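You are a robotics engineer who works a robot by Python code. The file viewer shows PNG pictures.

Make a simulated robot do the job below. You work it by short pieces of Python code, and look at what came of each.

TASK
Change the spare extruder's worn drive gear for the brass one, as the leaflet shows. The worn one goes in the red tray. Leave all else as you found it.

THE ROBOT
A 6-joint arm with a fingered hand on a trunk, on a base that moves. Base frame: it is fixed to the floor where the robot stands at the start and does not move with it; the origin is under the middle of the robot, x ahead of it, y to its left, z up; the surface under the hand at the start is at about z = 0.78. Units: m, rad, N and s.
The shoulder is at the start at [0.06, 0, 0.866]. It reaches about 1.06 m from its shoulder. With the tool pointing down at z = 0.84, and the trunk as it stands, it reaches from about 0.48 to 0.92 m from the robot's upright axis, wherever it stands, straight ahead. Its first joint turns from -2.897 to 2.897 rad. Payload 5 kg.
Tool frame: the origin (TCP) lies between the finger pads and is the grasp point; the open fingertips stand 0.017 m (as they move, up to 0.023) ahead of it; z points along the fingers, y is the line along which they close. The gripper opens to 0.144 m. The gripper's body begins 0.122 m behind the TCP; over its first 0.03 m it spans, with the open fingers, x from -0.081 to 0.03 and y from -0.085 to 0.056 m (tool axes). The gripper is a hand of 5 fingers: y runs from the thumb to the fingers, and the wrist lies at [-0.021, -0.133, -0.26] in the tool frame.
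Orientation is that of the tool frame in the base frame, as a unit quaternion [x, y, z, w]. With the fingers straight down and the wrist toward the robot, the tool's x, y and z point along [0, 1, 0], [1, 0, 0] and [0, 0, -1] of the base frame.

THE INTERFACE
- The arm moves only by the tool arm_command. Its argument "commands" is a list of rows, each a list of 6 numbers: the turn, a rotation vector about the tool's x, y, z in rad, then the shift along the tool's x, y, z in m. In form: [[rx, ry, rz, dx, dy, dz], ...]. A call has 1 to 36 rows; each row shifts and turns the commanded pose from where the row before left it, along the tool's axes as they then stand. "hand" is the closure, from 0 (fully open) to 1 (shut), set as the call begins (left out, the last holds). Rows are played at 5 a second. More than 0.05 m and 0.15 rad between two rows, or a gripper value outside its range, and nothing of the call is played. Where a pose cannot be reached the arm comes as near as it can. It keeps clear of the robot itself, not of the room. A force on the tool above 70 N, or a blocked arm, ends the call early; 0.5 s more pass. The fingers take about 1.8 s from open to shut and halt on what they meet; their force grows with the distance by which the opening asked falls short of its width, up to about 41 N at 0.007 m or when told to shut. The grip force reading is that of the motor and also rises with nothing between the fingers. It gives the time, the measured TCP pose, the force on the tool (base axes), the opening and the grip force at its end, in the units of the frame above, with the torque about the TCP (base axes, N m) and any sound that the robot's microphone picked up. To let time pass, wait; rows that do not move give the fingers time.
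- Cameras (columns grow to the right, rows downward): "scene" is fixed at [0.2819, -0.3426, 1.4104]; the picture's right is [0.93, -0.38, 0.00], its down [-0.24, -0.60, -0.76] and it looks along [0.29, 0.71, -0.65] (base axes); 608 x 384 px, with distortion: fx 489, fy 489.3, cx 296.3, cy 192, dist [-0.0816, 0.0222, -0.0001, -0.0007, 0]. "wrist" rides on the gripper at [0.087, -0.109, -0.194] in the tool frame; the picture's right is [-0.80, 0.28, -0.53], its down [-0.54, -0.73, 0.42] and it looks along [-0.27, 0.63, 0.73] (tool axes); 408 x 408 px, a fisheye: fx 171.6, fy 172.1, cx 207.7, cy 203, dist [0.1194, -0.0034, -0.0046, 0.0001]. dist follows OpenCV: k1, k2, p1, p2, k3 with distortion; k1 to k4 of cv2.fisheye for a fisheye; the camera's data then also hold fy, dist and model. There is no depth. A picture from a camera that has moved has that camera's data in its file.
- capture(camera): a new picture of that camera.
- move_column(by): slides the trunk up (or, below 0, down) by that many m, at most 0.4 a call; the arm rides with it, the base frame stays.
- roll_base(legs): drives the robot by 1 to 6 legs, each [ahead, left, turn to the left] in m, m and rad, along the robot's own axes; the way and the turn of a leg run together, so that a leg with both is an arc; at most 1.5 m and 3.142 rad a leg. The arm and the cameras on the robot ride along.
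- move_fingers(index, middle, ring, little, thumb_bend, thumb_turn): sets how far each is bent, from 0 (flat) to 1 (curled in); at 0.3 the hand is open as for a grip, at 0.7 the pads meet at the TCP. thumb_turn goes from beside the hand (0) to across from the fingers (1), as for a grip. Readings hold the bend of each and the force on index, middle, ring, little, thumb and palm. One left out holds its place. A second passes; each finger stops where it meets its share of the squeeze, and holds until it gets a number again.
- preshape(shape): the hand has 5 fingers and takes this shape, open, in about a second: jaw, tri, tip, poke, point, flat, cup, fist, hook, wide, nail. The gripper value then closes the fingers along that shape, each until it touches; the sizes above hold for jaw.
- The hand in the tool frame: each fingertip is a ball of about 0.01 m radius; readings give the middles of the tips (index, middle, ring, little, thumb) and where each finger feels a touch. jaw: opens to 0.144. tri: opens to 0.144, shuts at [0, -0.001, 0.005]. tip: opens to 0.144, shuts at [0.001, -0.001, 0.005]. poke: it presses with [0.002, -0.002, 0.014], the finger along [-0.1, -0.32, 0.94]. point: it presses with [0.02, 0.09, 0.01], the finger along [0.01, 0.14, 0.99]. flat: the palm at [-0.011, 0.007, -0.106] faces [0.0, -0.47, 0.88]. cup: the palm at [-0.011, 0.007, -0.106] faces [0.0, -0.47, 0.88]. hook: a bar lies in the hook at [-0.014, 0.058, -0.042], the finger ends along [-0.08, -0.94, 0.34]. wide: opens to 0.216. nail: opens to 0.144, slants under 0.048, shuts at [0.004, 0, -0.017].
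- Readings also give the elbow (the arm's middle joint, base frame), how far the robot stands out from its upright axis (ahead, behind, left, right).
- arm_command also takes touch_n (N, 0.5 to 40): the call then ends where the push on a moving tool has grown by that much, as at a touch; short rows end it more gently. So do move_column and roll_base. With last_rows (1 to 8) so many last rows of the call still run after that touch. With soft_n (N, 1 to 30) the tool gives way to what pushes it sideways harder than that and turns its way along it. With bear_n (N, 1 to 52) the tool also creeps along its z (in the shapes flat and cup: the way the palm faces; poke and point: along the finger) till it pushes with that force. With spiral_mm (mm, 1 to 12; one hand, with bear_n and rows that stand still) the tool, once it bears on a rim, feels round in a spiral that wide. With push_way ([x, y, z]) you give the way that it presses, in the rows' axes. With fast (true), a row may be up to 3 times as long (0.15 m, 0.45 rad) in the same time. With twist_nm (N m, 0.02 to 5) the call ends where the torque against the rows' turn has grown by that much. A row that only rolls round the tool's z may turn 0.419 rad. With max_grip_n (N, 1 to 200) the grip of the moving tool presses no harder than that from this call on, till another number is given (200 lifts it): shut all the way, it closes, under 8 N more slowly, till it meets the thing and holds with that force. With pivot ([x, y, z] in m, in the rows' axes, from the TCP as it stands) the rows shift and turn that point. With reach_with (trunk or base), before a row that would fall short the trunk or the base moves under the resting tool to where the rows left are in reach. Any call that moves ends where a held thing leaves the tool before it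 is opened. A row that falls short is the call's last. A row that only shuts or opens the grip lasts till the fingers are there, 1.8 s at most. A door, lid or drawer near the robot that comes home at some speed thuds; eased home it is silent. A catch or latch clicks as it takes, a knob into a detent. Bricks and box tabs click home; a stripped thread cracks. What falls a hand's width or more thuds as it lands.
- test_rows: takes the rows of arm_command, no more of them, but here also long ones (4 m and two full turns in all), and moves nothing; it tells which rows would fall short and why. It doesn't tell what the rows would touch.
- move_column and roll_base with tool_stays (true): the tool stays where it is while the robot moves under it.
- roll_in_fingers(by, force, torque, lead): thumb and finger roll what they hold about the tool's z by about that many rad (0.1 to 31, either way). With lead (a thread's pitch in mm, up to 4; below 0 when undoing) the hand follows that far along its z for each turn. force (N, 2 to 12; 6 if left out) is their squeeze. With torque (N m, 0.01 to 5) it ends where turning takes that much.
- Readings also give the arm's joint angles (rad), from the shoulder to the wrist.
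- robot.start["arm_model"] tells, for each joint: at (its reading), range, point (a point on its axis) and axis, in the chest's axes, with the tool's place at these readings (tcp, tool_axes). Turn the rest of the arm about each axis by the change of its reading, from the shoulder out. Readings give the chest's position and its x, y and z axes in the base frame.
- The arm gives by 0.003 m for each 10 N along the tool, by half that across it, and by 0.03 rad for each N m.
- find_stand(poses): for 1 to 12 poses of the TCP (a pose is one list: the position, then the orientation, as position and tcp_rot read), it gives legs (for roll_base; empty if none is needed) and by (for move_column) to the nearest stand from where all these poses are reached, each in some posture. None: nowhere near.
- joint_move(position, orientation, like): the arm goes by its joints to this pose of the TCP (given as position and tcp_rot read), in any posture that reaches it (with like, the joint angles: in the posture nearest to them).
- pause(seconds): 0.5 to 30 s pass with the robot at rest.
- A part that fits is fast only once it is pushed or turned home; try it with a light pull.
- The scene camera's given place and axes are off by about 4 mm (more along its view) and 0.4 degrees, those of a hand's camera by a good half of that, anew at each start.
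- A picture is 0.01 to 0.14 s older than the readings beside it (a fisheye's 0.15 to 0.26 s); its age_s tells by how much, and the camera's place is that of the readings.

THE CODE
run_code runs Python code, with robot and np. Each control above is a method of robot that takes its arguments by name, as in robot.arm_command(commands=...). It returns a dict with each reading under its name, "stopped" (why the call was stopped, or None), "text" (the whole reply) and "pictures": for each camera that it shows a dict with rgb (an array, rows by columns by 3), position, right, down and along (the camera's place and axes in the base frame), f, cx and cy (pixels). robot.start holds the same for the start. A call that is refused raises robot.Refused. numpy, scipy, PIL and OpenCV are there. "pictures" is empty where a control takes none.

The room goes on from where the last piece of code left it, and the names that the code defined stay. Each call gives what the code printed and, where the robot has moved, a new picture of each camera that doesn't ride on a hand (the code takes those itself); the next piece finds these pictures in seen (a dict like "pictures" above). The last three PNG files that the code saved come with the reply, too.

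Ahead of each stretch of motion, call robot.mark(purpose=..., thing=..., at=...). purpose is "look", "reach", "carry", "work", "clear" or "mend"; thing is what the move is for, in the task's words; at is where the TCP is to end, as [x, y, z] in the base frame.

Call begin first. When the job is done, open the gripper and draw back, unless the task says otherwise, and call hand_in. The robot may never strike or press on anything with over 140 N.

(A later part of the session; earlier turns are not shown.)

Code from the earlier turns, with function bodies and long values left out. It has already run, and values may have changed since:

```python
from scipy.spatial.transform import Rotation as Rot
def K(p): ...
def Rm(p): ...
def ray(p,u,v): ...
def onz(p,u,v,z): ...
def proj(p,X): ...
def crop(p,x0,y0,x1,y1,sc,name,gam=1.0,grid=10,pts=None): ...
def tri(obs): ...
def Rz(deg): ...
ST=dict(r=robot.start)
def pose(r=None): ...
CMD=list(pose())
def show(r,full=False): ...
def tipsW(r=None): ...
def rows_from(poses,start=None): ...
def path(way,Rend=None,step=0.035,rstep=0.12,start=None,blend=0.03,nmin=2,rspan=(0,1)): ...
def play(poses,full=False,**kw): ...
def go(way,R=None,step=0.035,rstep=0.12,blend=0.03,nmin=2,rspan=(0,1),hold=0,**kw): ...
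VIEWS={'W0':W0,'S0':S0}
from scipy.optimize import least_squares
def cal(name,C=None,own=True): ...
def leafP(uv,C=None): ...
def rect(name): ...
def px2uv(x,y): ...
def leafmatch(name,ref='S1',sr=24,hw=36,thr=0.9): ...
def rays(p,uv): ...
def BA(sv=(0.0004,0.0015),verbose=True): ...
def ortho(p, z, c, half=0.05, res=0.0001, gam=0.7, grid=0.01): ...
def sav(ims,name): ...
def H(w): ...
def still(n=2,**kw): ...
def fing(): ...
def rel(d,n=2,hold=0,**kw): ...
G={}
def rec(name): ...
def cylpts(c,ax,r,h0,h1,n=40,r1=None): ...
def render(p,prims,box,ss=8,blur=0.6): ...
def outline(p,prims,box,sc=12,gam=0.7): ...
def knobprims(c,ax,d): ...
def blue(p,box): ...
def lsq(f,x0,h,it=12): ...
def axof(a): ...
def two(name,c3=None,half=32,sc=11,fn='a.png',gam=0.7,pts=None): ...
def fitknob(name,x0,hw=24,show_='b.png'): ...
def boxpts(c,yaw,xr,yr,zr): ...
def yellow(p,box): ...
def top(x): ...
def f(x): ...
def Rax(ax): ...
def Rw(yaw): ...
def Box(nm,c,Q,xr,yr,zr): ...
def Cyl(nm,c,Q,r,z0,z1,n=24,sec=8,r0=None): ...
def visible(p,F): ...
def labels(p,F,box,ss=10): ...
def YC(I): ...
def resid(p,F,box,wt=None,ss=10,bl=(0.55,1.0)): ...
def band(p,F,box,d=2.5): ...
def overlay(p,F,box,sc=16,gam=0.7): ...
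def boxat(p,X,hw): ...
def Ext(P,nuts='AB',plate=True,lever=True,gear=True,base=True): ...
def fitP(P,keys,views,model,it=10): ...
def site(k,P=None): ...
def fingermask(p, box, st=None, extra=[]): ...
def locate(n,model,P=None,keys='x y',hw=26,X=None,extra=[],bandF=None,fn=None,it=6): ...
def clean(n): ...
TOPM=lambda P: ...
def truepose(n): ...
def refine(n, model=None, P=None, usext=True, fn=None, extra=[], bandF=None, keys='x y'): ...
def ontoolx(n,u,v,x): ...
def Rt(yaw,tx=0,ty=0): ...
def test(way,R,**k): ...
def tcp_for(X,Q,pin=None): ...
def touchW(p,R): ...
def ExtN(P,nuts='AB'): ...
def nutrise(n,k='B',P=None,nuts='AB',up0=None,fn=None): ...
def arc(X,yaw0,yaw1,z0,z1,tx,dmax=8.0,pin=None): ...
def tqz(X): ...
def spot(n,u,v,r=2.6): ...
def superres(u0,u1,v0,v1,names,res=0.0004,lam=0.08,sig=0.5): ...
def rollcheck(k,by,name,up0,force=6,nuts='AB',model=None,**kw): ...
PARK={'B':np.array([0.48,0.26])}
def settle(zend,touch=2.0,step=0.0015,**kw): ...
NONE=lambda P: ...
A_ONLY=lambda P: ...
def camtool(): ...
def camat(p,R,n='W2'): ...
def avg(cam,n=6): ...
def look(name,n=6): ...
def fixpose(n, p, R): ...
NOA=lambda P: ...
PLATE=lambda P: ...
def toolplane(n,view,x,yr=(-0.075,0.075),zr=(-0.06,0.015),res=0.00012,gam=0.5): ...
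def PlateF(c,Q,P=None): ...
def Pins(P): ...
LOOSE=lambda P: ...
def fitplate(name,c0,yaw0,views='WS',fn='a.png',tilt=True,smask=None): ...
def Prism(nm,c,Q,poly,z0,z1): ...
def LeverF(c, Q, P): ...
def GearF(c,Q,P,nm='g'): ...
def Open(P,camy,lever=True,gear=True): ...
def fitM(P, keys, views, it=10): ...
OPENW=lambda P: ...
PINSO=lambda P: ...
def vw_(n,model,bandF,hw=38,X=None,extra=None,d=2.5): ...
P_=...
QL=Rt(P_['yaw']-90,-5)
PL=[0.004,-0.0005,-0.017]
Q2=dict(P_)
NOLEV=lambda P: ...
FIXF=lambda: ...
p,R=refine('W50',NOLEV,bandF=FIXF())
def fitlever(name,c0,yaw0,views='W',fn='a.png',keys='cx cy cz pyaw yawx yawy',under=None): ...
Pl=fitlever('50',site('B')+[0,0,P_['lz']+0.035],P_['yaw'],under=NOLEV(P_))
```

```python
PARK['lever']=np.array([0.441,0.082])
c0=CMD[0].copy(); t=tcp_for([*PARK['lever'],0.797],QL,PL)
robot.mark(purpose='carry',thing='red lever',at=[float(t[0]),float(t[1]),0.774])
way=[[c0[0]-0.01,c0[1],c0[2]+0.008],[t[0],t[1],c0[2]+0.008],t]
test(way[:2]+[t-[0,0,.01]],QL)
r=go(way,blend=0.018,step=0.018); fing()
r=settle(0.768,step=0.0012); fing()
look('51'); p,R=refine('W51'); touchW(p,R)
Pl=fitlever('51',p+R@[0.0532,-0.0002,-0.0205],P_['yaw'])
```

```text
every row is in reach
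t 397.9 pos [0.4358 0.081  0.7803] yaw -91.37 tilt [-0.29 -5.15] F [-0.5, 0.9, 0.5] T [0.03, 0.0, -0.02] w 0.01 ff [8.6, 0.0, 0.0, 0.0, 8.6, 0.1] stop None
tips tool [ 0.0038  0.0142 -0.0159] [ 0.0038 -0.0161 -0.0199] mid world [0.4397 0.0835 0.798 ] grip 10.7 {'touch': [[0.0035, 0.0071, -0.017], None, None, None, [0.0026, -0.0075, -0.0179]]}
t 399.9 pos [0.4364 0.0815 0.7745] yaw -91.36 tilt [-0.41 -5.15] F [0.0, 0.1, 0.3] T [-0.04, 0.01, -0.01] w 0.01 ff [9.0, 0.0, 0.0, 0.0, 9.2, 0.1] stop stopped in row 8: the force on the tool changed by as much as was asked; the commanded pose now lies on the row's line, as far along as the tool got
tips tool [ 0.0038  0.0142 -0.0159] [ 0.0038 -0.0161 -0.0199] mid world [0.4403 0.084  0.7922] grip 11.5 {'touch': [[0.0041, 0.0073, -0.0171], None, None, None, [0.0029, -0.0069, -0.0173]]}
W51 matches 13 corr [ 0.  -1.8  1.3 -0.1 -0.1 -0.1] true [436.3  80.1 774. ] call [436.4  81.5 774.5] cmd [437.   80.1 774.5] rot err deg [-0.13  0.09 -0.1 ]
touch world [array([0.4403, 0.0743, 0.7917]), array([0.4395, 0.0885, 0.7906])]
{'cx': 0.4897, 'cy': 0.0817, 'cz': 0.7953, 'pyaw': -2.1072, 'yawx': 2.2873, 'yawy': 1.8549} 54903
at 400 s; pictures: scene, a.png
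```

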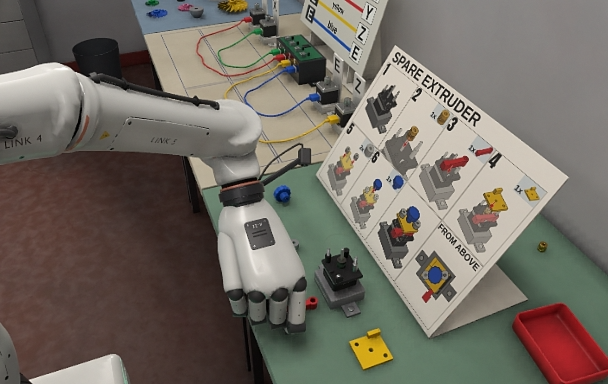

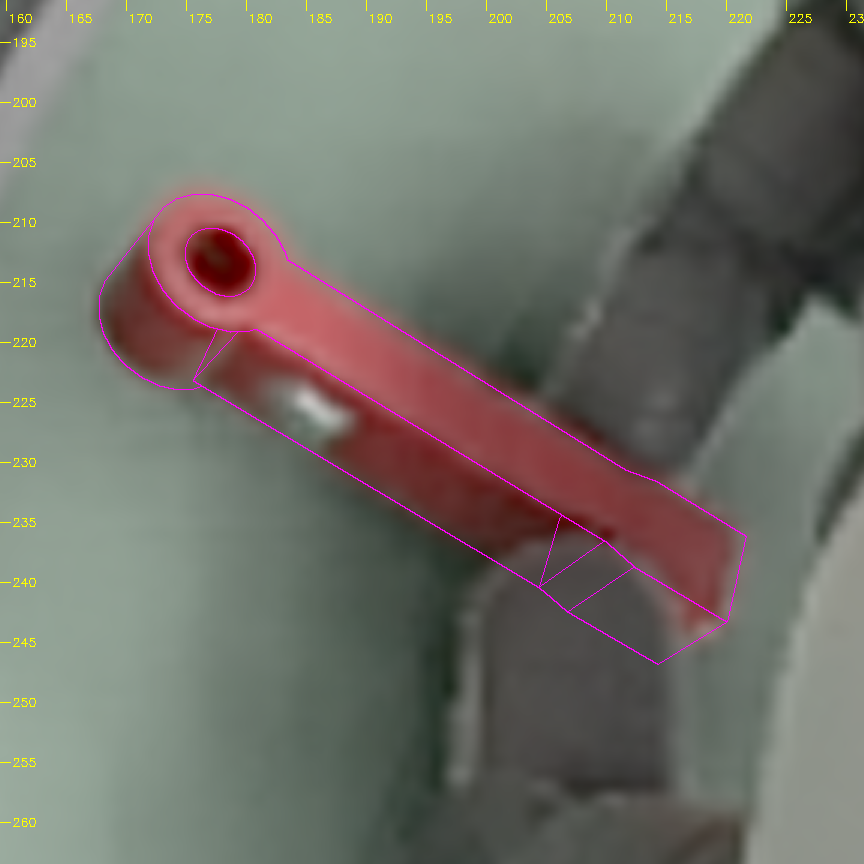

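```python
CMD[0]=p.copy(); G['leverpark']=dict(p=p.copy(),R=R.copy())
robot.mark(purpose='clear',thing='red lever',at=[0.437,0.08,0.80])
r=still(3,hand=H(0.018)); fing()
look('52'); p,R=refine('W52'); Pl=fitlever('52',[0.4897,0.0817,0.793],-2,views='W',keys='cx cy pyaw',fn='c.png')
s=cal('S52')
sav([crop(s,315,240,370,295,15,None,0.45,5),overlay(s,Open(P_,-1,lever=False),(315,240,370,295),15,.45)],'a.png')
w=cal('W50'); sav([ortho(w,.840,(.54,.092),.04,0.0001,.4),ortho(s,.840,(.54,.092),.04,0.0001,.4)],'b.png')
```

```text
t 401.5 pos [0.4364 0.0815 0.7747] yaw -91.36 tilt [-0.41 -5.15] F [0.7, -0.8, 0.0] T [0.03, 0.0, 0.03] w 0.0177 ff [0.0, 0.0, 0.1, 0.0, 0.5, 0.0] stop None
tips tool [ 0.0035  0.0181 -0.017 ] [ 0.0025 -0.0205 -0.0188] mid world [0.4396 0.0842 0.7924] grip 0.1 {'mean force': [-0.05, -0.19, 0.44], 'touch': [None, None, None, None, [0.002, -0.0221, -0.008]]}
frame diffs [0.8, 1.03, 0.35, 0.83, 0.59, 0.78, 0.76]
W52 matches 13 corr [ 0.  -1.9  1.3 -0.1 -0.1 -0.1] true [436.4  80.1 774.2] call [436.4  81.5 774.7] cmd [436.3  80.1 774. ] rot err deg [-0.12  0.08 -0.1 ]
{'cx': 0.4891, 'cy': 0.0802, 'pyaw': -2.0728} 58074
at 402 s; pictures: scene, c.png, a.png, b.png
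```

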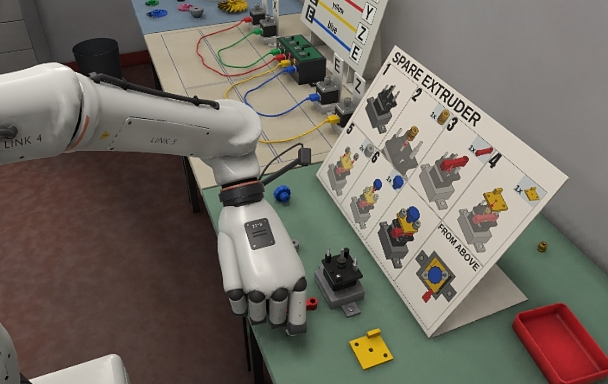

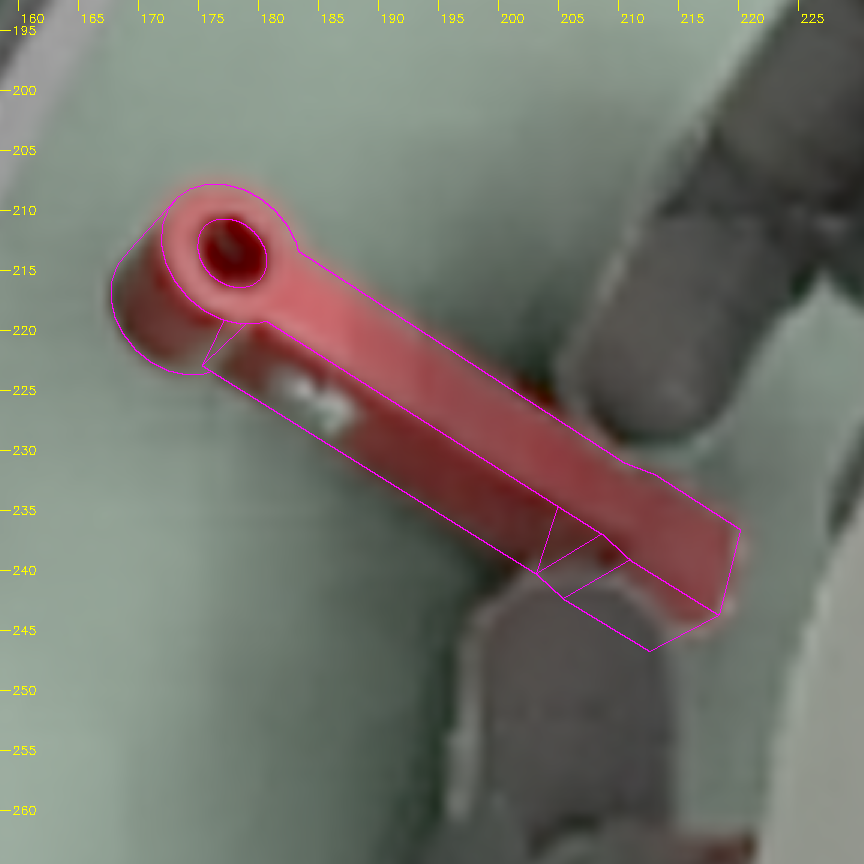

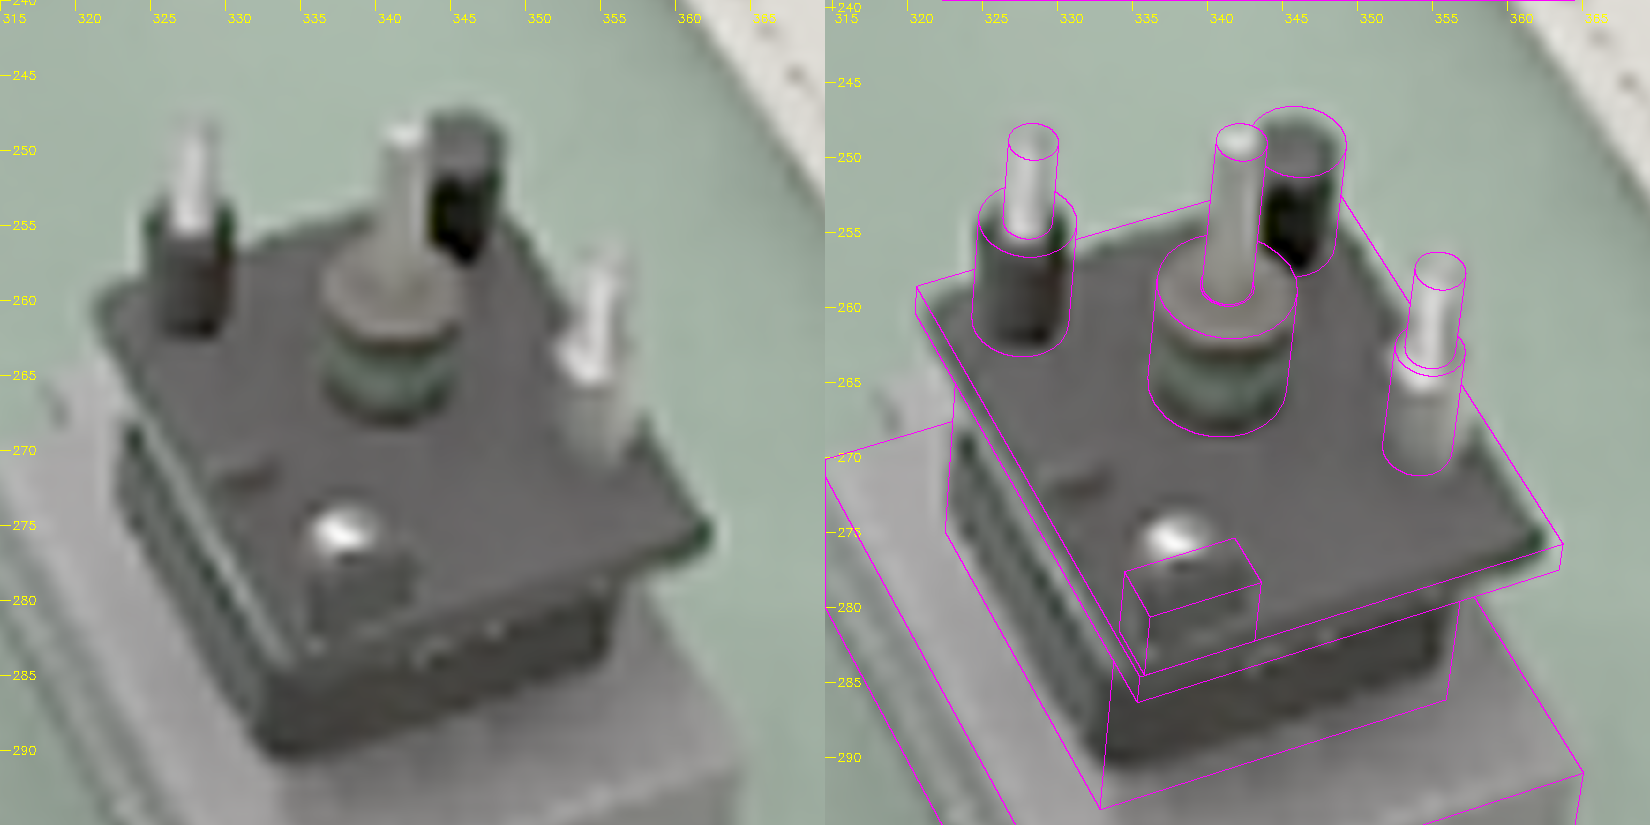

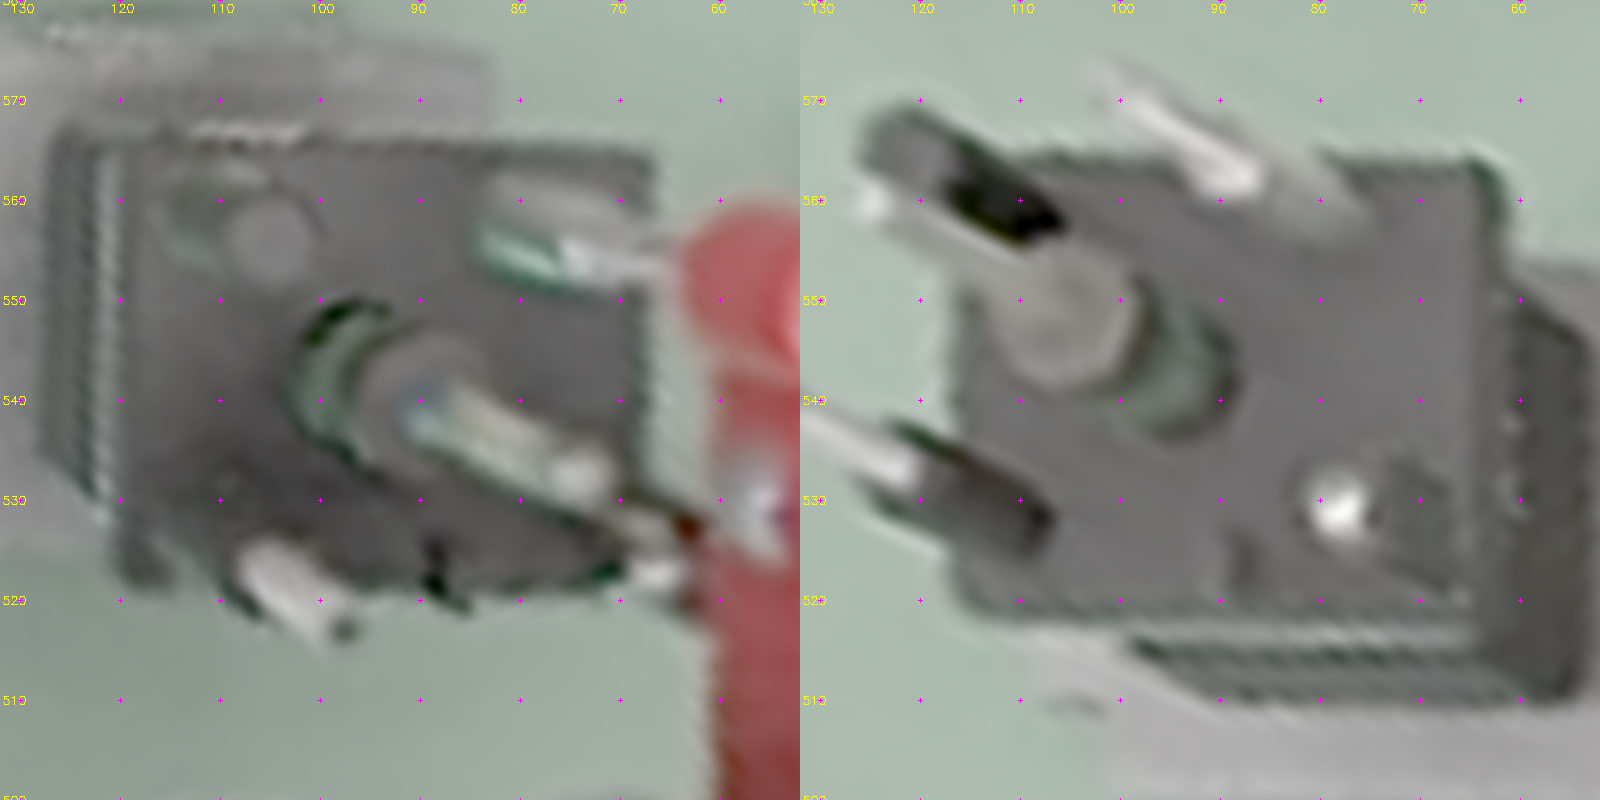

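```python
P_.update(gh=.014,sr=.0045,bz=-.0192,bx=.0228,by1=.0228,by0=-.0315)
C=site('C'); QG=Rt(P_['yaw']+90,-5); PG=[0.0036,-0.0006,-0.017]
robot.mark(purpose='reach',thing='worn drive gear',at=[0.546,0.096,0.835])
c0=CMD[0].copy(); t=tcp_for([C[0],C[1],0.892],QG,PG)
def path_yaw(way,yaw0,yaw1,tx,step=0.03,dyaw=7.8,rspan=(0,1),blend=0.04,tx1=None,ty=(0,0)):
    L=sum(np.linalg.norm(np.array(b)-a) for a,b in zip([CMD[0]]+list(way[:-1]),way))
    n=int(np.ceil(max(L/step*1.35,abs(yaw1-yaw0)/dyaw/(rspan[1]-rspan[0])*1.15,2)))
    ps=path(way,None,step=10,blend=blend,nmin=n); n=len(ps); tt=(np.arange(n)+.5)/n
    u=np.clip((tt-rspan[0])/(rspan[1]-rspan[0]),0,1); v=np.where((u>0)&(u<1),np.minimum(1,np.minimum(u,1-u)/0.13+.05),0); f=np.cumsum(v)/v.sum()
    tx1=tx if tx1 is None else tx1
    return [(q,Rt(yaw0+(yaw1-yaw0)*g,tx+(tx1-tx)*g,ty[0]+(ty[1]-ty[0])*g)) for (q,_),g in zip(ps,f)]
def chk(ps):
    rows=np.array(rows_from(ps)); print(len(ps),'rows, max',np.linalg.norm(rows[:,:3],axis=1).max().round(3),np.linalg.norm(rows[:,3:],axis=1).max().round(3),robot.test_rows(commands=rows.tolist()[:36])['text'].split('fingertips at')[0][:400])
ps=path_yaw([[c0[0],c0[1],0.89],[t[0]-0.02,t[1],0.89],t],P_['yaw']-90,P_['yaw']+90,-5,rspan=(0.16,1),dyaw=8.3); ps+=[ps[-1]]*2
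chk(ps); print([(round(q[2],3),round(np.degrees(np.arctan2(Q[1,1],Q[0,1])))) for q,Q in ps])
```

```text
32 rows, max 0.141 0.009 would fall short: row 14, 15, 16, 17, 18, 19, 20, 21, 22, 23, 24, 25, 26, 27, 28, 29 (row 14: the arm would meet the robot's body; short by 0.004 m and 0.052 rad; another posture of the arm reaches the last pose; with reach_with the robot looks for a place from which the rows are in reach)

[(np.float64(0.775), -91), (np.float64(0.777), -91), (np.float64(0.781), -91), (np.float64(0.786), -91), (np.float64(0.792), -91), (np.float64(0.799), -89), (np.float64(0.807), -85), (np.float64(0.816), -77), (np.float64(0.825), -69), (np.float64(0.835), -61), (np.float64(0.844), -53), (np.float64(0.854), -45), (np.float64(0.863), -37), (np.float64(0.872), -29), (np.float64(0.88), -21), (np.float64(0.885), -13), (np.float64(0.888), -5), (np.float64(0.89), 4), (np.float64(0.89), 12), (np.float64(0.89), 20), (np.float64(0.89), 28), (np.float64(0.889), 36), (np.float64(0.888), 44), (np.float64(0.887), 52), (np.float64(0.885), 60), (np.float64(0.882), 68), (np.float64(0.879), 76), (np.float64(0.877), 83), (np.float64(0.876), 87), (np.float64(0.875), 89), (np.float64(0.875), 89), (np.float64(0.875), 89)]
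at 402 s; pictures: scene
```

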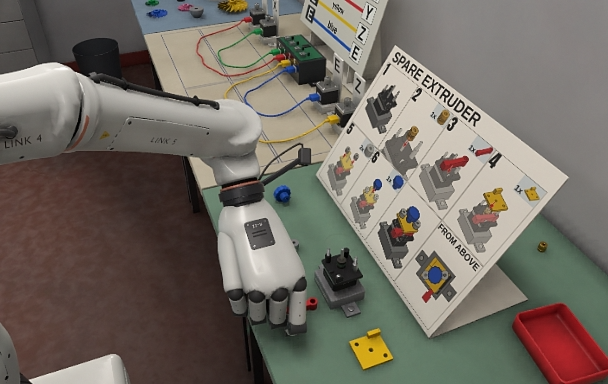

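```python
def yawprof(n,yaw0,yaw1,i0,i1):
    v=np.zeros(n); k=i1-i0; u=(np.arange(k)+.5)/k; v[i0:i1]=np.minimum(1,np.minimum(u,1-u)/0.1+.1); return yaw0+(yaw1-yaw0)*np.cumsum(v)/v.sum()
pa=[q for q,_ in path([[c0[0],c0[1],0.892],[t[0],t[1],0.892]],None,step=10,blend=0.04,nmin=16)]
pa+=[pa[-1]+(t-pa[-1])*(0.5-0.5*np.cos(np.pi*(i+1)/15)) for i in range(15)]
ys=yawprof(31,P_['yaw']-90,P_['yaw']+90,6,31)
ps=[(q,Rt(y,-5)) for q,y in zip(pa,ys)]; ps+=[ps[-1]]*2
chk(ps)
if 'every row' in robot.test_rows(commands=rows_from(ps))['text']:
    r=play(ps,hand=H(0.018)); fing()
    OPN=lambda P:Open(P,-1,lever=False)
    look('53'); p,R=refine('W53',OPN,bandF=[f for f in OPN(P_) if f[0][:2] in('sA','oA','oC','gs','gt','pB','sh','bo','bl')],fn='a.png'); print('C in tool',(R.T@(np.r_[C[:2],0.8515]-p)).round(4))
```

```text
33 rows, max 0.137 0.018 every row is in reach

t 408.2 pos [0.5471 0.0976 0.875 ] yaw 88.85 tilt [0.05 4.92] F [0.2, -0.5, 0.6] T [-0.01, -0.02, 0.05] w 0.0184 ff [0.1, 0.1, 0.0, 0.0, 0.0, 0.1] stop None
tips tool [ 0.0042  0.0203 -0.0153] [ 0.0026 -0.0209 -0.0171] mid world [0.5437 0.096  0.8911] grip 0.1 {'mean force': [-0.57, 0.29, 0.32]}
frame diffs [0.74, 0.37, 0.45, 0.33, 0.54, 0.31, 0.56]
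{'x': 0.5424, 'y': 0.0953} 28345
W53 matches 21 corr [-0.3  1.9 -0.3  0.3  0.7 -0.3] true [546.4 100.6 874.1] call [547.1  97.6 875. ] cmd [546.4  97.5 875.1] rot err deg [0.12 0.15 0.01]
C in tool [ 0.0035 -0.0071  0.022 ]
at 408 s; pictures: scene, a.png
```

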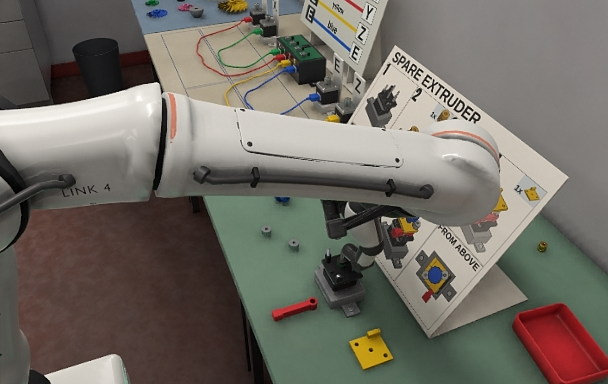

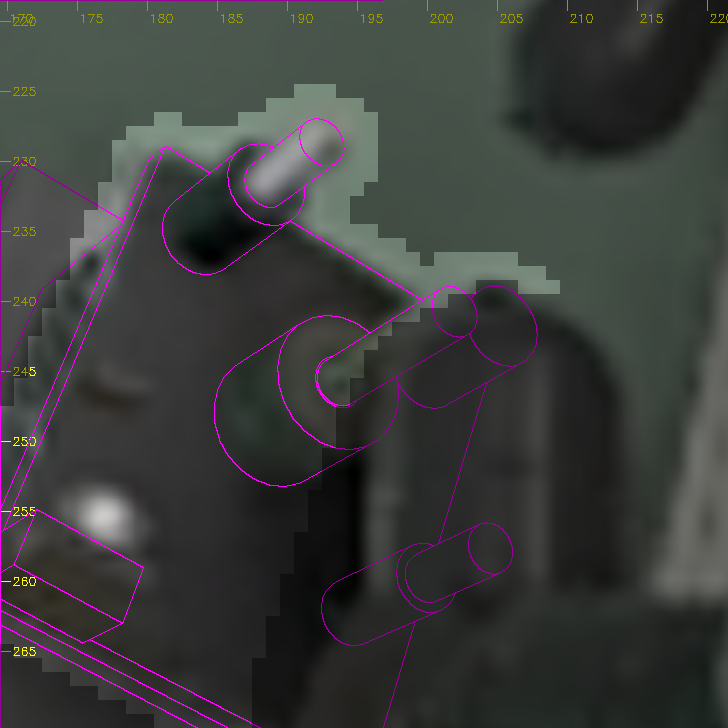

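```python
CMD[0]=0.2*CMD[0]+0.8*p
t=tcp_for([C[0],C[1],0.8525],QG,PG)
r=go([[t[0],t[1],0.862],t],QG,step=0.01,blend=0.008,hold=2); fing()
OPB=lambda:[f for f in OPN(P_) if f[0][:2] in('sA','oA','gs','gt','sh','bo')]
look('54'); p,R=refine('W54',OPN,bandF=OPB(),fn='a.png'); print('C in tool',(R.T@(np.r_[C[:2],0.8515]-p)).round(4))
two('54',C,30,12,gam=.45,fn='b.png')
```

```text
t 409.9 pos [0.5468 0.096  0.8357] yaw 88.73 tilt [-0.06  4.92] F [1.0, -0.8, -0.8] T [-0.02, -0.01, -0.01] w 0.0184 ff [0.0, 0.0, 0.0, 0.0, 0.0, 0.0] stop None
tips tool [ 0.0042  0.0203 -0.0153] [ 0.0026 -0.0209 -0.0171] mid world [0.5434 0.0944 0.8518] grip 0.0 {'mean force': [-0.05, -0.2, -0.15]}
{'x': 0.5421, 'y': 0.0944} 33245
W54 matches 24 corr [ 0.2  0.6  0.1  0.9  3.9 -2.8] true [546.5  97.9 836. ] call [546.8  96.  835.7] cmd [546.4  97.5 835.6] rot err deg [ 0.08  0.44 -0.11]
C in tool [ 0.0039 -0.001  -0.0156]
at 410 s; pictures: scene, a.png, b.png
```

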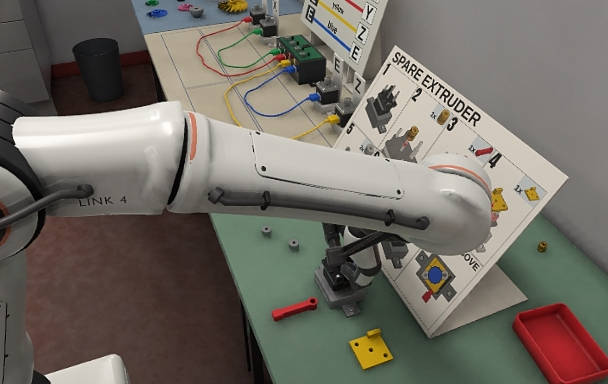

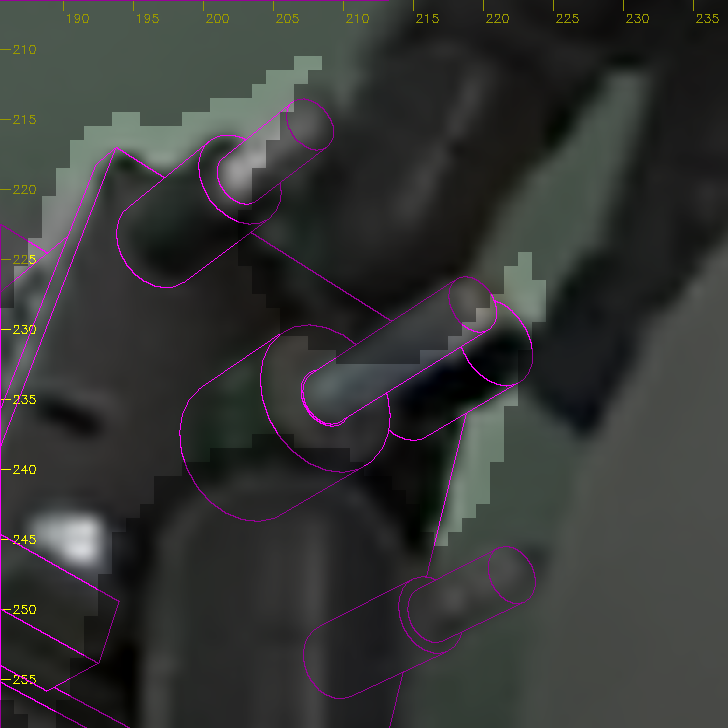

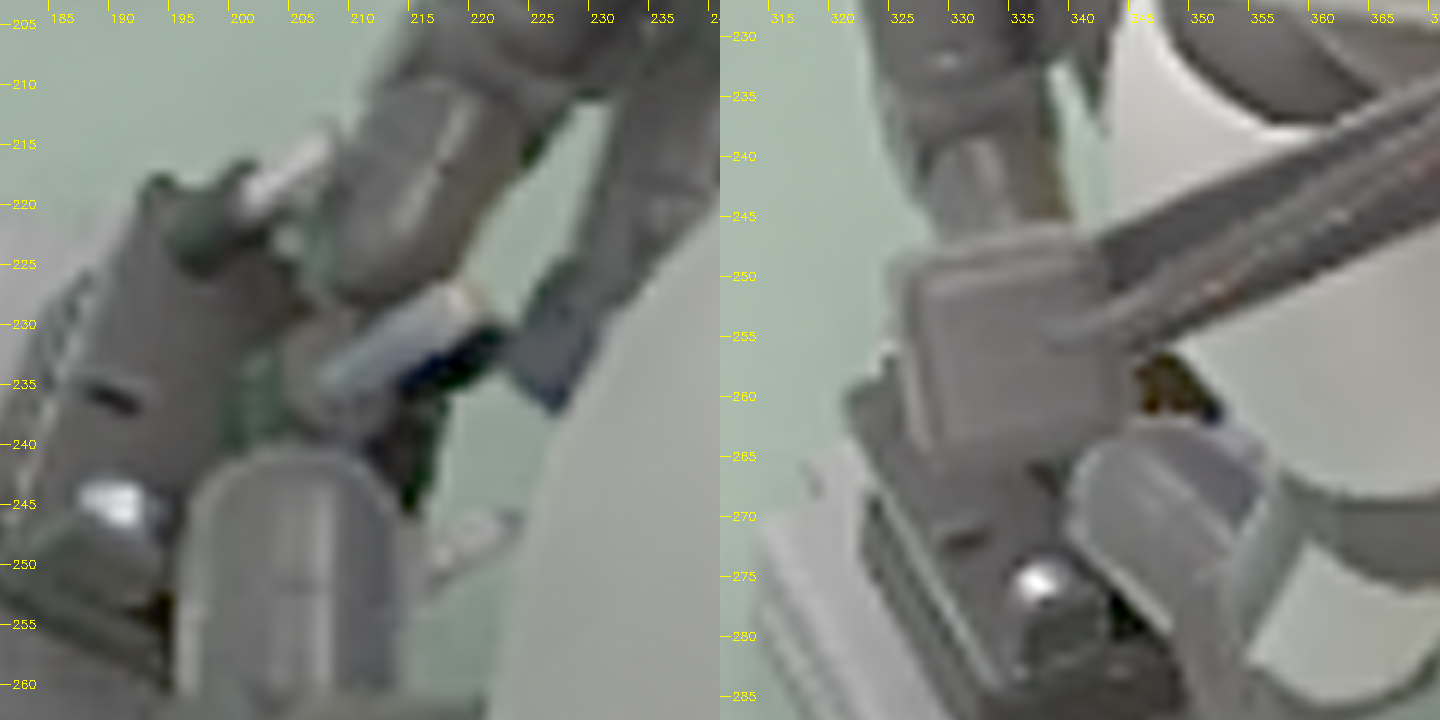

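```python
CMD[0]=p.copy()
r=settle(p[2]-0.004,step=0.001); fing()
r=still(2,hand=1,max_grip_n=10); fing()
look('55'); p,R=refine('W55',OPN,bandF=OPB()); touchW(p,R); print('C in tool',(R.T@(np.r_[C[:2],0.8515]-p)).round(4)); G['gear']=dict(p=p.copy(),R=R.copy())
two('55',C,30,12,gam=.45,fn='b.png')
```

```text
t 411.2 pos [0.5467 0.0947 0.8325] yaw 88.73 tilt [-0.06  4.92] F [0.4, 0.1, 2.1] T [-0.03, 0.0, 0.0] w 0.0187 ff [0.0, 0.0, 0.0, 0.1, 1.7, 0.0] stop None
tips tool [ 0.0042  0.0203 -0.0153] [ 0.003  -0.0203 -0.0185] mid world [0.5431 0.0933 0.8493] grip 0.1 {'touch': [None, None, None, None, [0.005, -0.0228, -0.0087]]}
t 412.3 pos [0.5471 0.0957 0.8314] yaw 88.73 tilt [-0.06  4.81] F [1.4, 2.0, 0.7] T [-0.05, -0.01, -0.04] w 0.0113 ff [7.2, 0.0, 0.0, 0.0, 5.6, 0.0] stop None
tips tool [ 0.005   0.0151 -0.0162] [ 0.0032 -0.0156 -0.0186] mid world [0.543  0.0941 0.8487] grip 9.9 {'mean force': [0.04, 0.55, 1.56], 'touch': [[0.0027, 0.0079, -0.017], None, None, None, [0.0039, -0.0073, -0.0178]]}
frame diffs [0.31, 0.32, 0.33, 0.65, 0.32, 0.39, 0.33]
{'x': 0.542, 'y': 0.0947} 34018
W55 matches 30 corr [-0.6  0.7  0.4  1.4  1.9 -1.6] true [546.3  97.8 832. ] call [547.1  95.7 831.4] cmd [546.5  97.9 832. ] rot err deg [ 0.06  0.35 -0.09]
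touch world [array([0.5439, 0.1042, 0.8497]), array([0.5423, 0.0891, 0.8491])]
C in tool [ 0.0036 -0.0006 -0.0196]
at 412 s; pictures: scene, b.png
```

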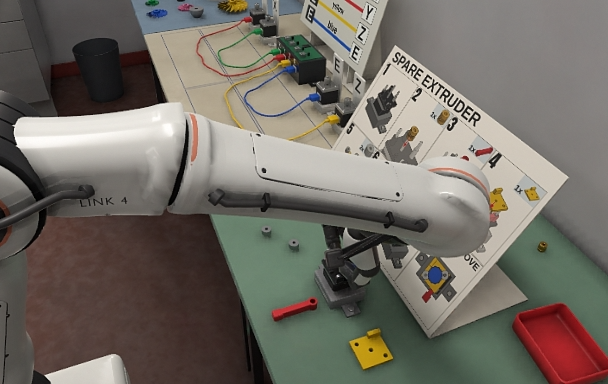

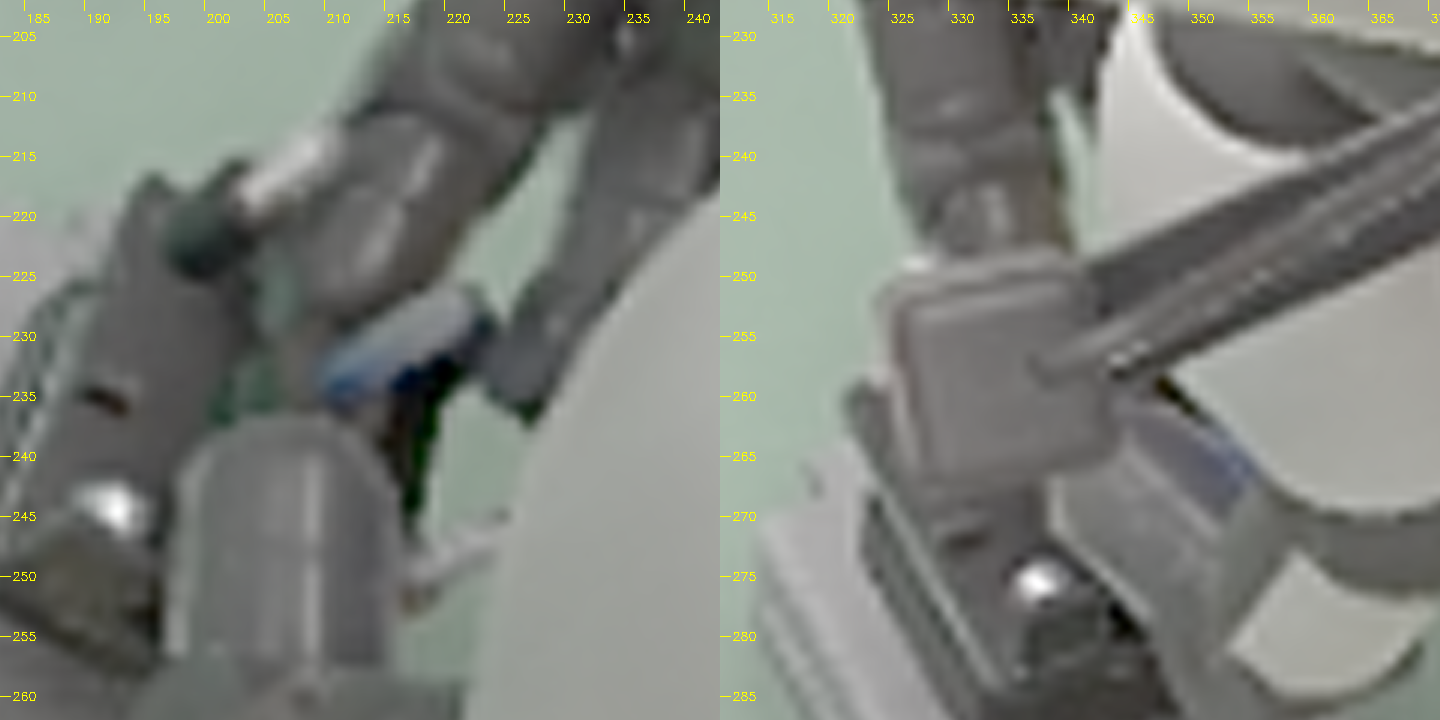

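```python
robot.mark(purpose='work',thing='worn drive gear',at=[0.546,0.098,0.875])
r=go([CMD[0]+[0,0.0003,0.004]],step=0.0015,hold=2); fing()
look('56'); p,R=refine('W56',OPN,bandF=[f for f in OPN(P_) if f[0][:2] in('sA','oA','sh','bo')]); touchW(p,R)
Q2=dict(P_);Q2['gup']=0.004
sav([crop(VIEWS['W55'],185,210,235,260,15,None,.4,5),crop(VIEWS['W56'],185,210,235,260,15,None,.4,5)],'a.png')
```

```text
t 413.7 pos [0.5473 0.0965 0.8353] yaw 88.50 tilt [-0.05  4.92] F [0.4, 2.9, -0.9] T [-0.01, 0.01, 0.02] w 0.0103 ff [8.0, 0.1, 0.0, 0.0, 5.5, 0.0] stop None
tips tool [ 0.004   0.0152 -0.0156] [ 0.0042 -0.0147 -0.0189] mid world [0.5432 0.0954 0.8525] grip 9.6 {'mean force': [0.04, 1.89, -0.72], 'touch': [[0.0029, 0.0072, -0.0167], None, None, None, [0.0052, -0.0068, -0.0185]]}
{'x': 0.5418, 'y': 0.0943} 30581
W56 matches 29 corr [ 0.   0.6  0.5  0.   3.3 -1.4] true [546.4  98.  835.6] call [547.3  96.5 835.3] cmd [546.5  98.2 836. ] rot err deg [ 0.08  0.37 -0.13]
touch world [array([0.5438, 0.1038, 0.8529]), array([0.5411, 0.0897, 0.8535])]
at 414 s; pictures: scene, a.png
```

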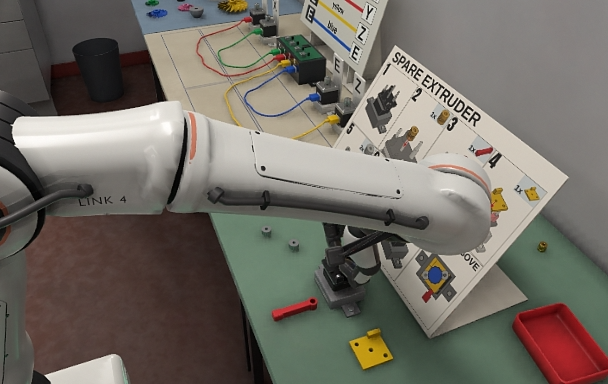

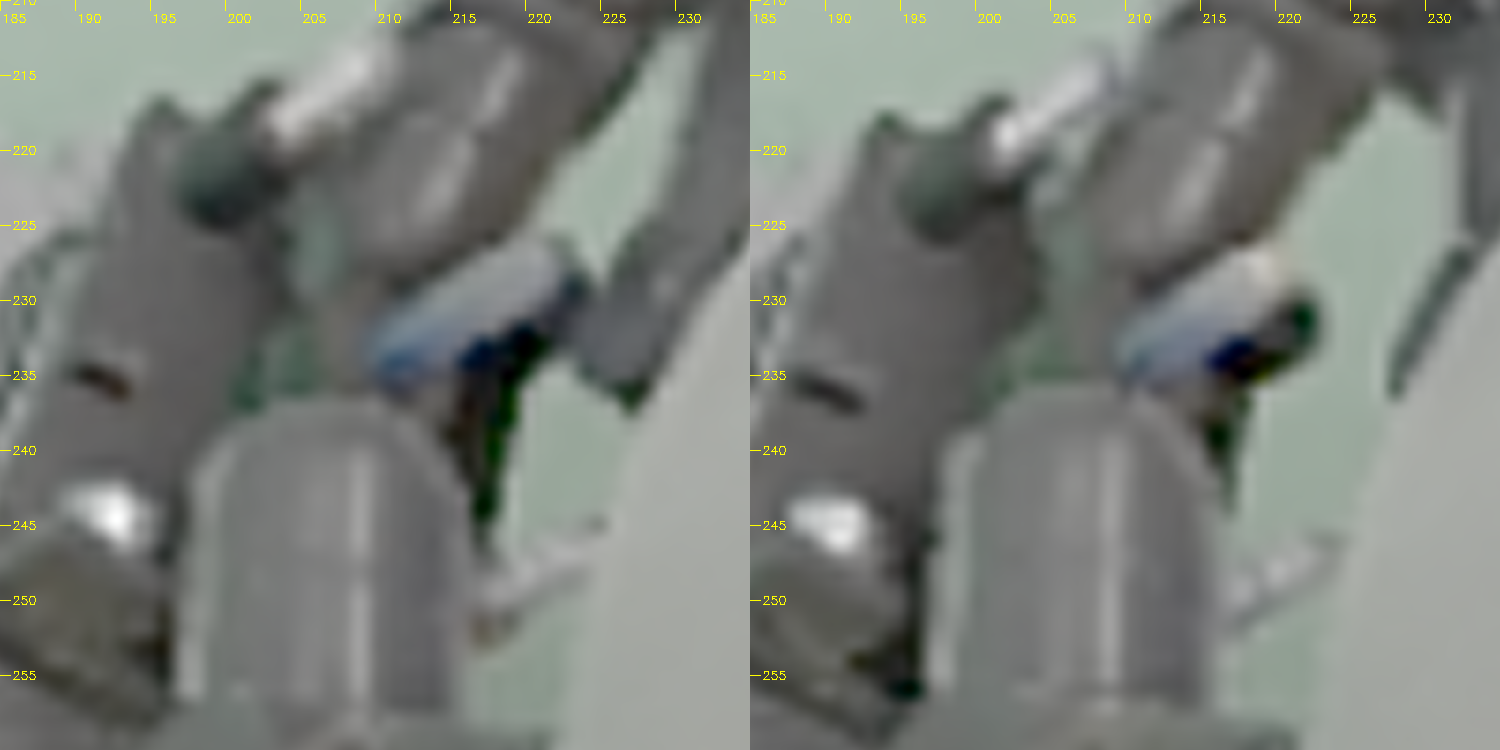

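```python
r=go([CMD[0]+[0,0.0007,0.004],CMD[0]+[0,0.0007,0.040]],step=0.007,blend=0.003,hold=2); fing()
look('57'); p,R=refine('W57'); touchW(p,R)
two('57',C+[0,0,.02],30,12,gam=.45,fn='a.png')
s=cal('S57'); TZ=0.7795
for nm,(u,v,z) in dict(trayNL=(517.5,313,.805),trayFL=(561,302,.805),trayNR=(563,382.5,.805),trayFloorFL=(556.5,314,.782),trayFloorFR=(599,370.5,.782),wall1=(540,213,TZ),wall2=(606,274,TZ),foot=(527.5,299,TZ+.001),leafBR=(429.5,337.5,TZ)).items(): print(nm,onz(s,u,v,z).round(4))
print('leaflet corners',leafP([[0,0],[.42,0],[.42,.297],[0,.297]]).round(3))
o=leafP([[0,0],[1,0],[0,1]]); nr=np.cross(o[1]-o[0],o[2]-o[0])
for uv in ((568.5,177),(429.5,337.5),(394.8,44.3),(315.2,174.3)):
    d=ray(s,*uv); print((s['position']+d*((o[0]-s['position'])@nr)/(d@nr)).round(3))
def fitgear(views,c0,keys='cx cy',fn='b.png',hw=12,P0=None,sc=25):
    P=dict(P0 or P_); P.update(cx=c0[0],cy=c0[1],cz=c0[2],yawx=0.,yawy=0.)
    RR=lambda P:Rot.from_euler('xy',[P['yawx'],P['yawy']],degrees=True).as_matrix()
    mod=lambda P:GearF(np.array([P['cx'],P['cy'],P['cz']]),RR(P),P)
    vs=[vw_(n,mod,mod(P),hw,np.array(c0)-[0,0,.006],d=3.5) for n in views]
    P=fitM(P,keys.split(),vs,12); sav([overlay(c,mod(P),b,sc,.6) for c,b,w,m in vs],fn); return P
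Pg=fitgear(['S57'],onz(s,542.8,243.8,TZ+.014))
```

```text
t 416.1 pos [0.5465 0.0984 0.8751] yaw 88.73 tilt [-0.06  5.04] F [0.5, -0.5, -0.3] T [-0.03, -0.02, 0.02] w 0.0099 ff [7.1, 0.0, 0.0, 0.1, 7.1, 0.0] stop None
tips tool [ 0.0041  0.0136 -0.0158] [ 0.0045 -0.0155 -0.0198] mid world [0.5422 0.096  0.8928] grip 10.0 {'mean force': [0.33, 0.27, -0.11], 'touch': [[0.0035, 0.0071, -0.0168], None, None, None, [0.0052, -0.0073, -0.0183]]}
frame diffs [0.66, 0.36, 0.53, 0.39, 0.39, 0.38, 0.31]
W57 matches 23 corr [ 0.4 -0.9 -0.4 -0.9  0.4 -0.5] true [546.3  98.2 875.5] call [546.5  98.4 875.1] cmd [546.5  98.9 876. ] rot err deg [ 0.08  0.26 -0.12]
touch world [array([0.543 , 0.1039, 0.8929]), array([0.541 , 0.0895, 0.8931])]
trayNL [ 0.7643 -0.069   0.805 ]
trayFL [ 0.8431 -0.0807  0.805 ]
trayNR [ 0.7433 -0.1847  0.805 ]
trayFloorFL [ 0.8397 -0.0856  0.782 ]
trayFloorFR [ 0.824  -0.1867  0.782 ]
wall1 [0.9923 0.1102 0.7795]
wall2 [ 0.9871 -0.0568  0.7795]
foot [ 0.8185 -0.0429  0.7805]
leafBR [ 0.6294 -0.0392  0.7795]
leaflet corners [[ 0.628  0.38   0.782]
 [ 0.623 -0.04   0.784]
 [ 0.771 -0.04   1.041]
 [ 0.776  0.38   1.039]]
[ 0.775 -0.044  1.047]
[ 0.625 -0.043  0.788]
[0.781 0.377 1.047]
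[0.63  0.379 0.786]
{'cx': 0.9214, 'cy': 0.0345} 7733
at 416 s; pictures: scene, a.png, b.png
```

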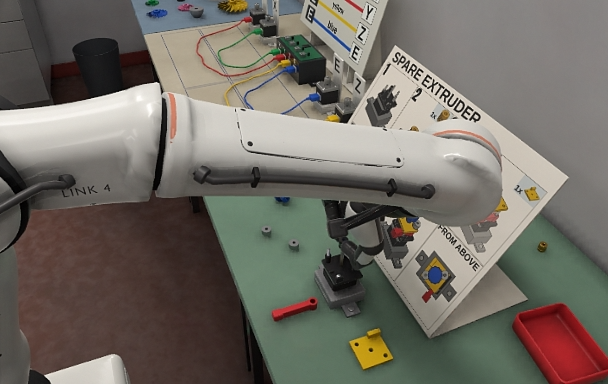

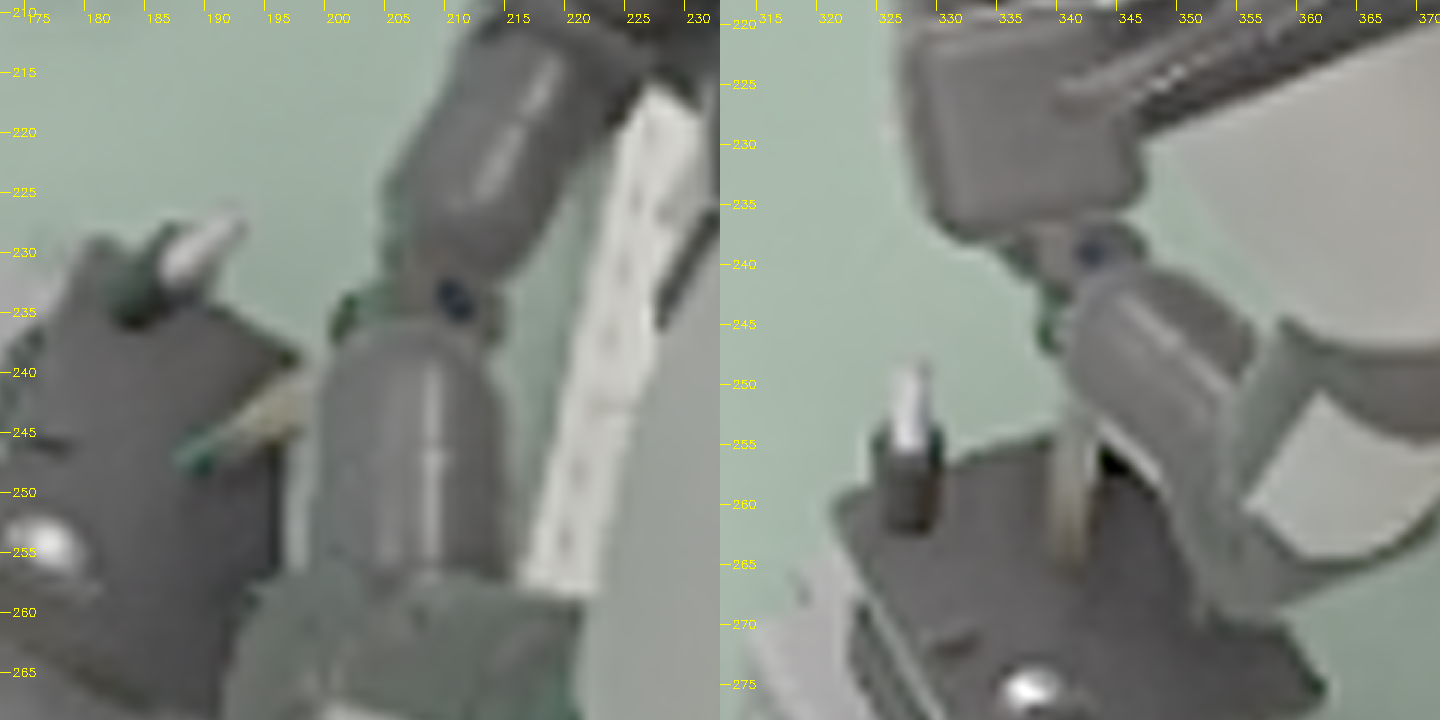

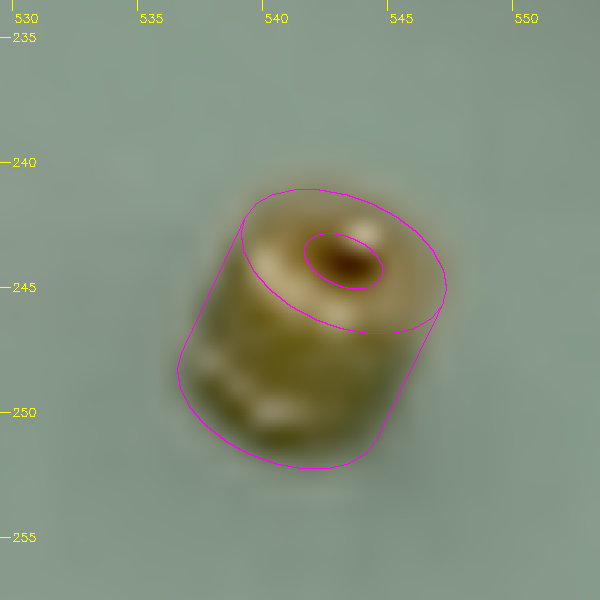

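```python
crop(VIEWS['W0'],270,320,380,408,9,'a.png',0.45,10)
crop(VIEWS['W57'],0,0,408,408,3.4,'b.png',0.6,20)
crop(VIEWS['W44'],0,0,408,408,3.4,'c.png',0.6,20)
AM=robot.start['arm_model']
def FK(q,chest=np.array([0.0015,0,0.866])):
    T=np.eye(4); pts=[];axs=[]
    for i in range(7):
        P=np.array(AM['point'][i]);a=np.array(AM['axis'][i]); pts.append(T[:3,:3]@P+T[:3,3]+chest); axs.append(T[:3,:3]@a)
        if np.linalg.norm(a)>0:
            Q=Rot.from_rotvec(a/np.linalg.norm(a)*(q[i]-AM['at'][i])).as_matrix(); D=np.eye(4);D[:3,:3]=Q;D[:3,3]=P-Q@P; T=T@D
    return T[:3,:3]@AM['tcp']+T[:3,3]+chest,T[:3,:3]@np.array(AM['tool_axes']).T,np.array(pts),np.array(axs)
def IK(p,R,q0,chest=np.array([0.0015,0,0.866])):
    idx=[0,1,3,4,5,6]; rg=np.array(AM['range'])[idx]
    def f(x):
        q=np.zeros(7);q[idx]=x; a,b,_,_=FK(q,chest); return np.r_[a-p,0.3*Rot.from_matrix(b@R.T).as_rotvec()]
    so=least_squares(f,np.clip(np.array(q0)[idx],rg[:,0]+1e-3,rg[:,1]-1e-3),bounds=rg.T); q=np.zeros(7);q[idx]=so.x; return q,np.linalg.norm(so.fun)
q=ST['r']['joint angles']; a,b,pts,axs=FK(q); print(q,a,pts.round(3),proj(cal('S57'),pts[3:]))
```

```text
[0.117, 0.187, 0.0, 1.681, 0.223, 1.696, -2.353] [0.54736811 0.09557549 0.87630076] [[ 6.100e-02 -1.000e-03  6.950e-01]
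 [ 6.100e-02 -1.000e-03  8.660e-01]
 [ 8.100e-02 -3.000e-03  9.710e-01]
 [ 1.650e-01 -1.300e-02  1.207e+00]
 [ 3.010e-01 -2.900e-02  1.206e+00]
 [ 5.660e-01 -6.000e-02  1.124e+00]
 [ 5.670e-01 -1.300e-02  1.072e+00]] [[-42.91113805 175.19553955]
 [155.50811266 145.45296927]
 [453.76494107 174.01886045]
 [418.62906855 186.7897546 ]]
at 416 s; pictures: a.png, b.png, c.png
```

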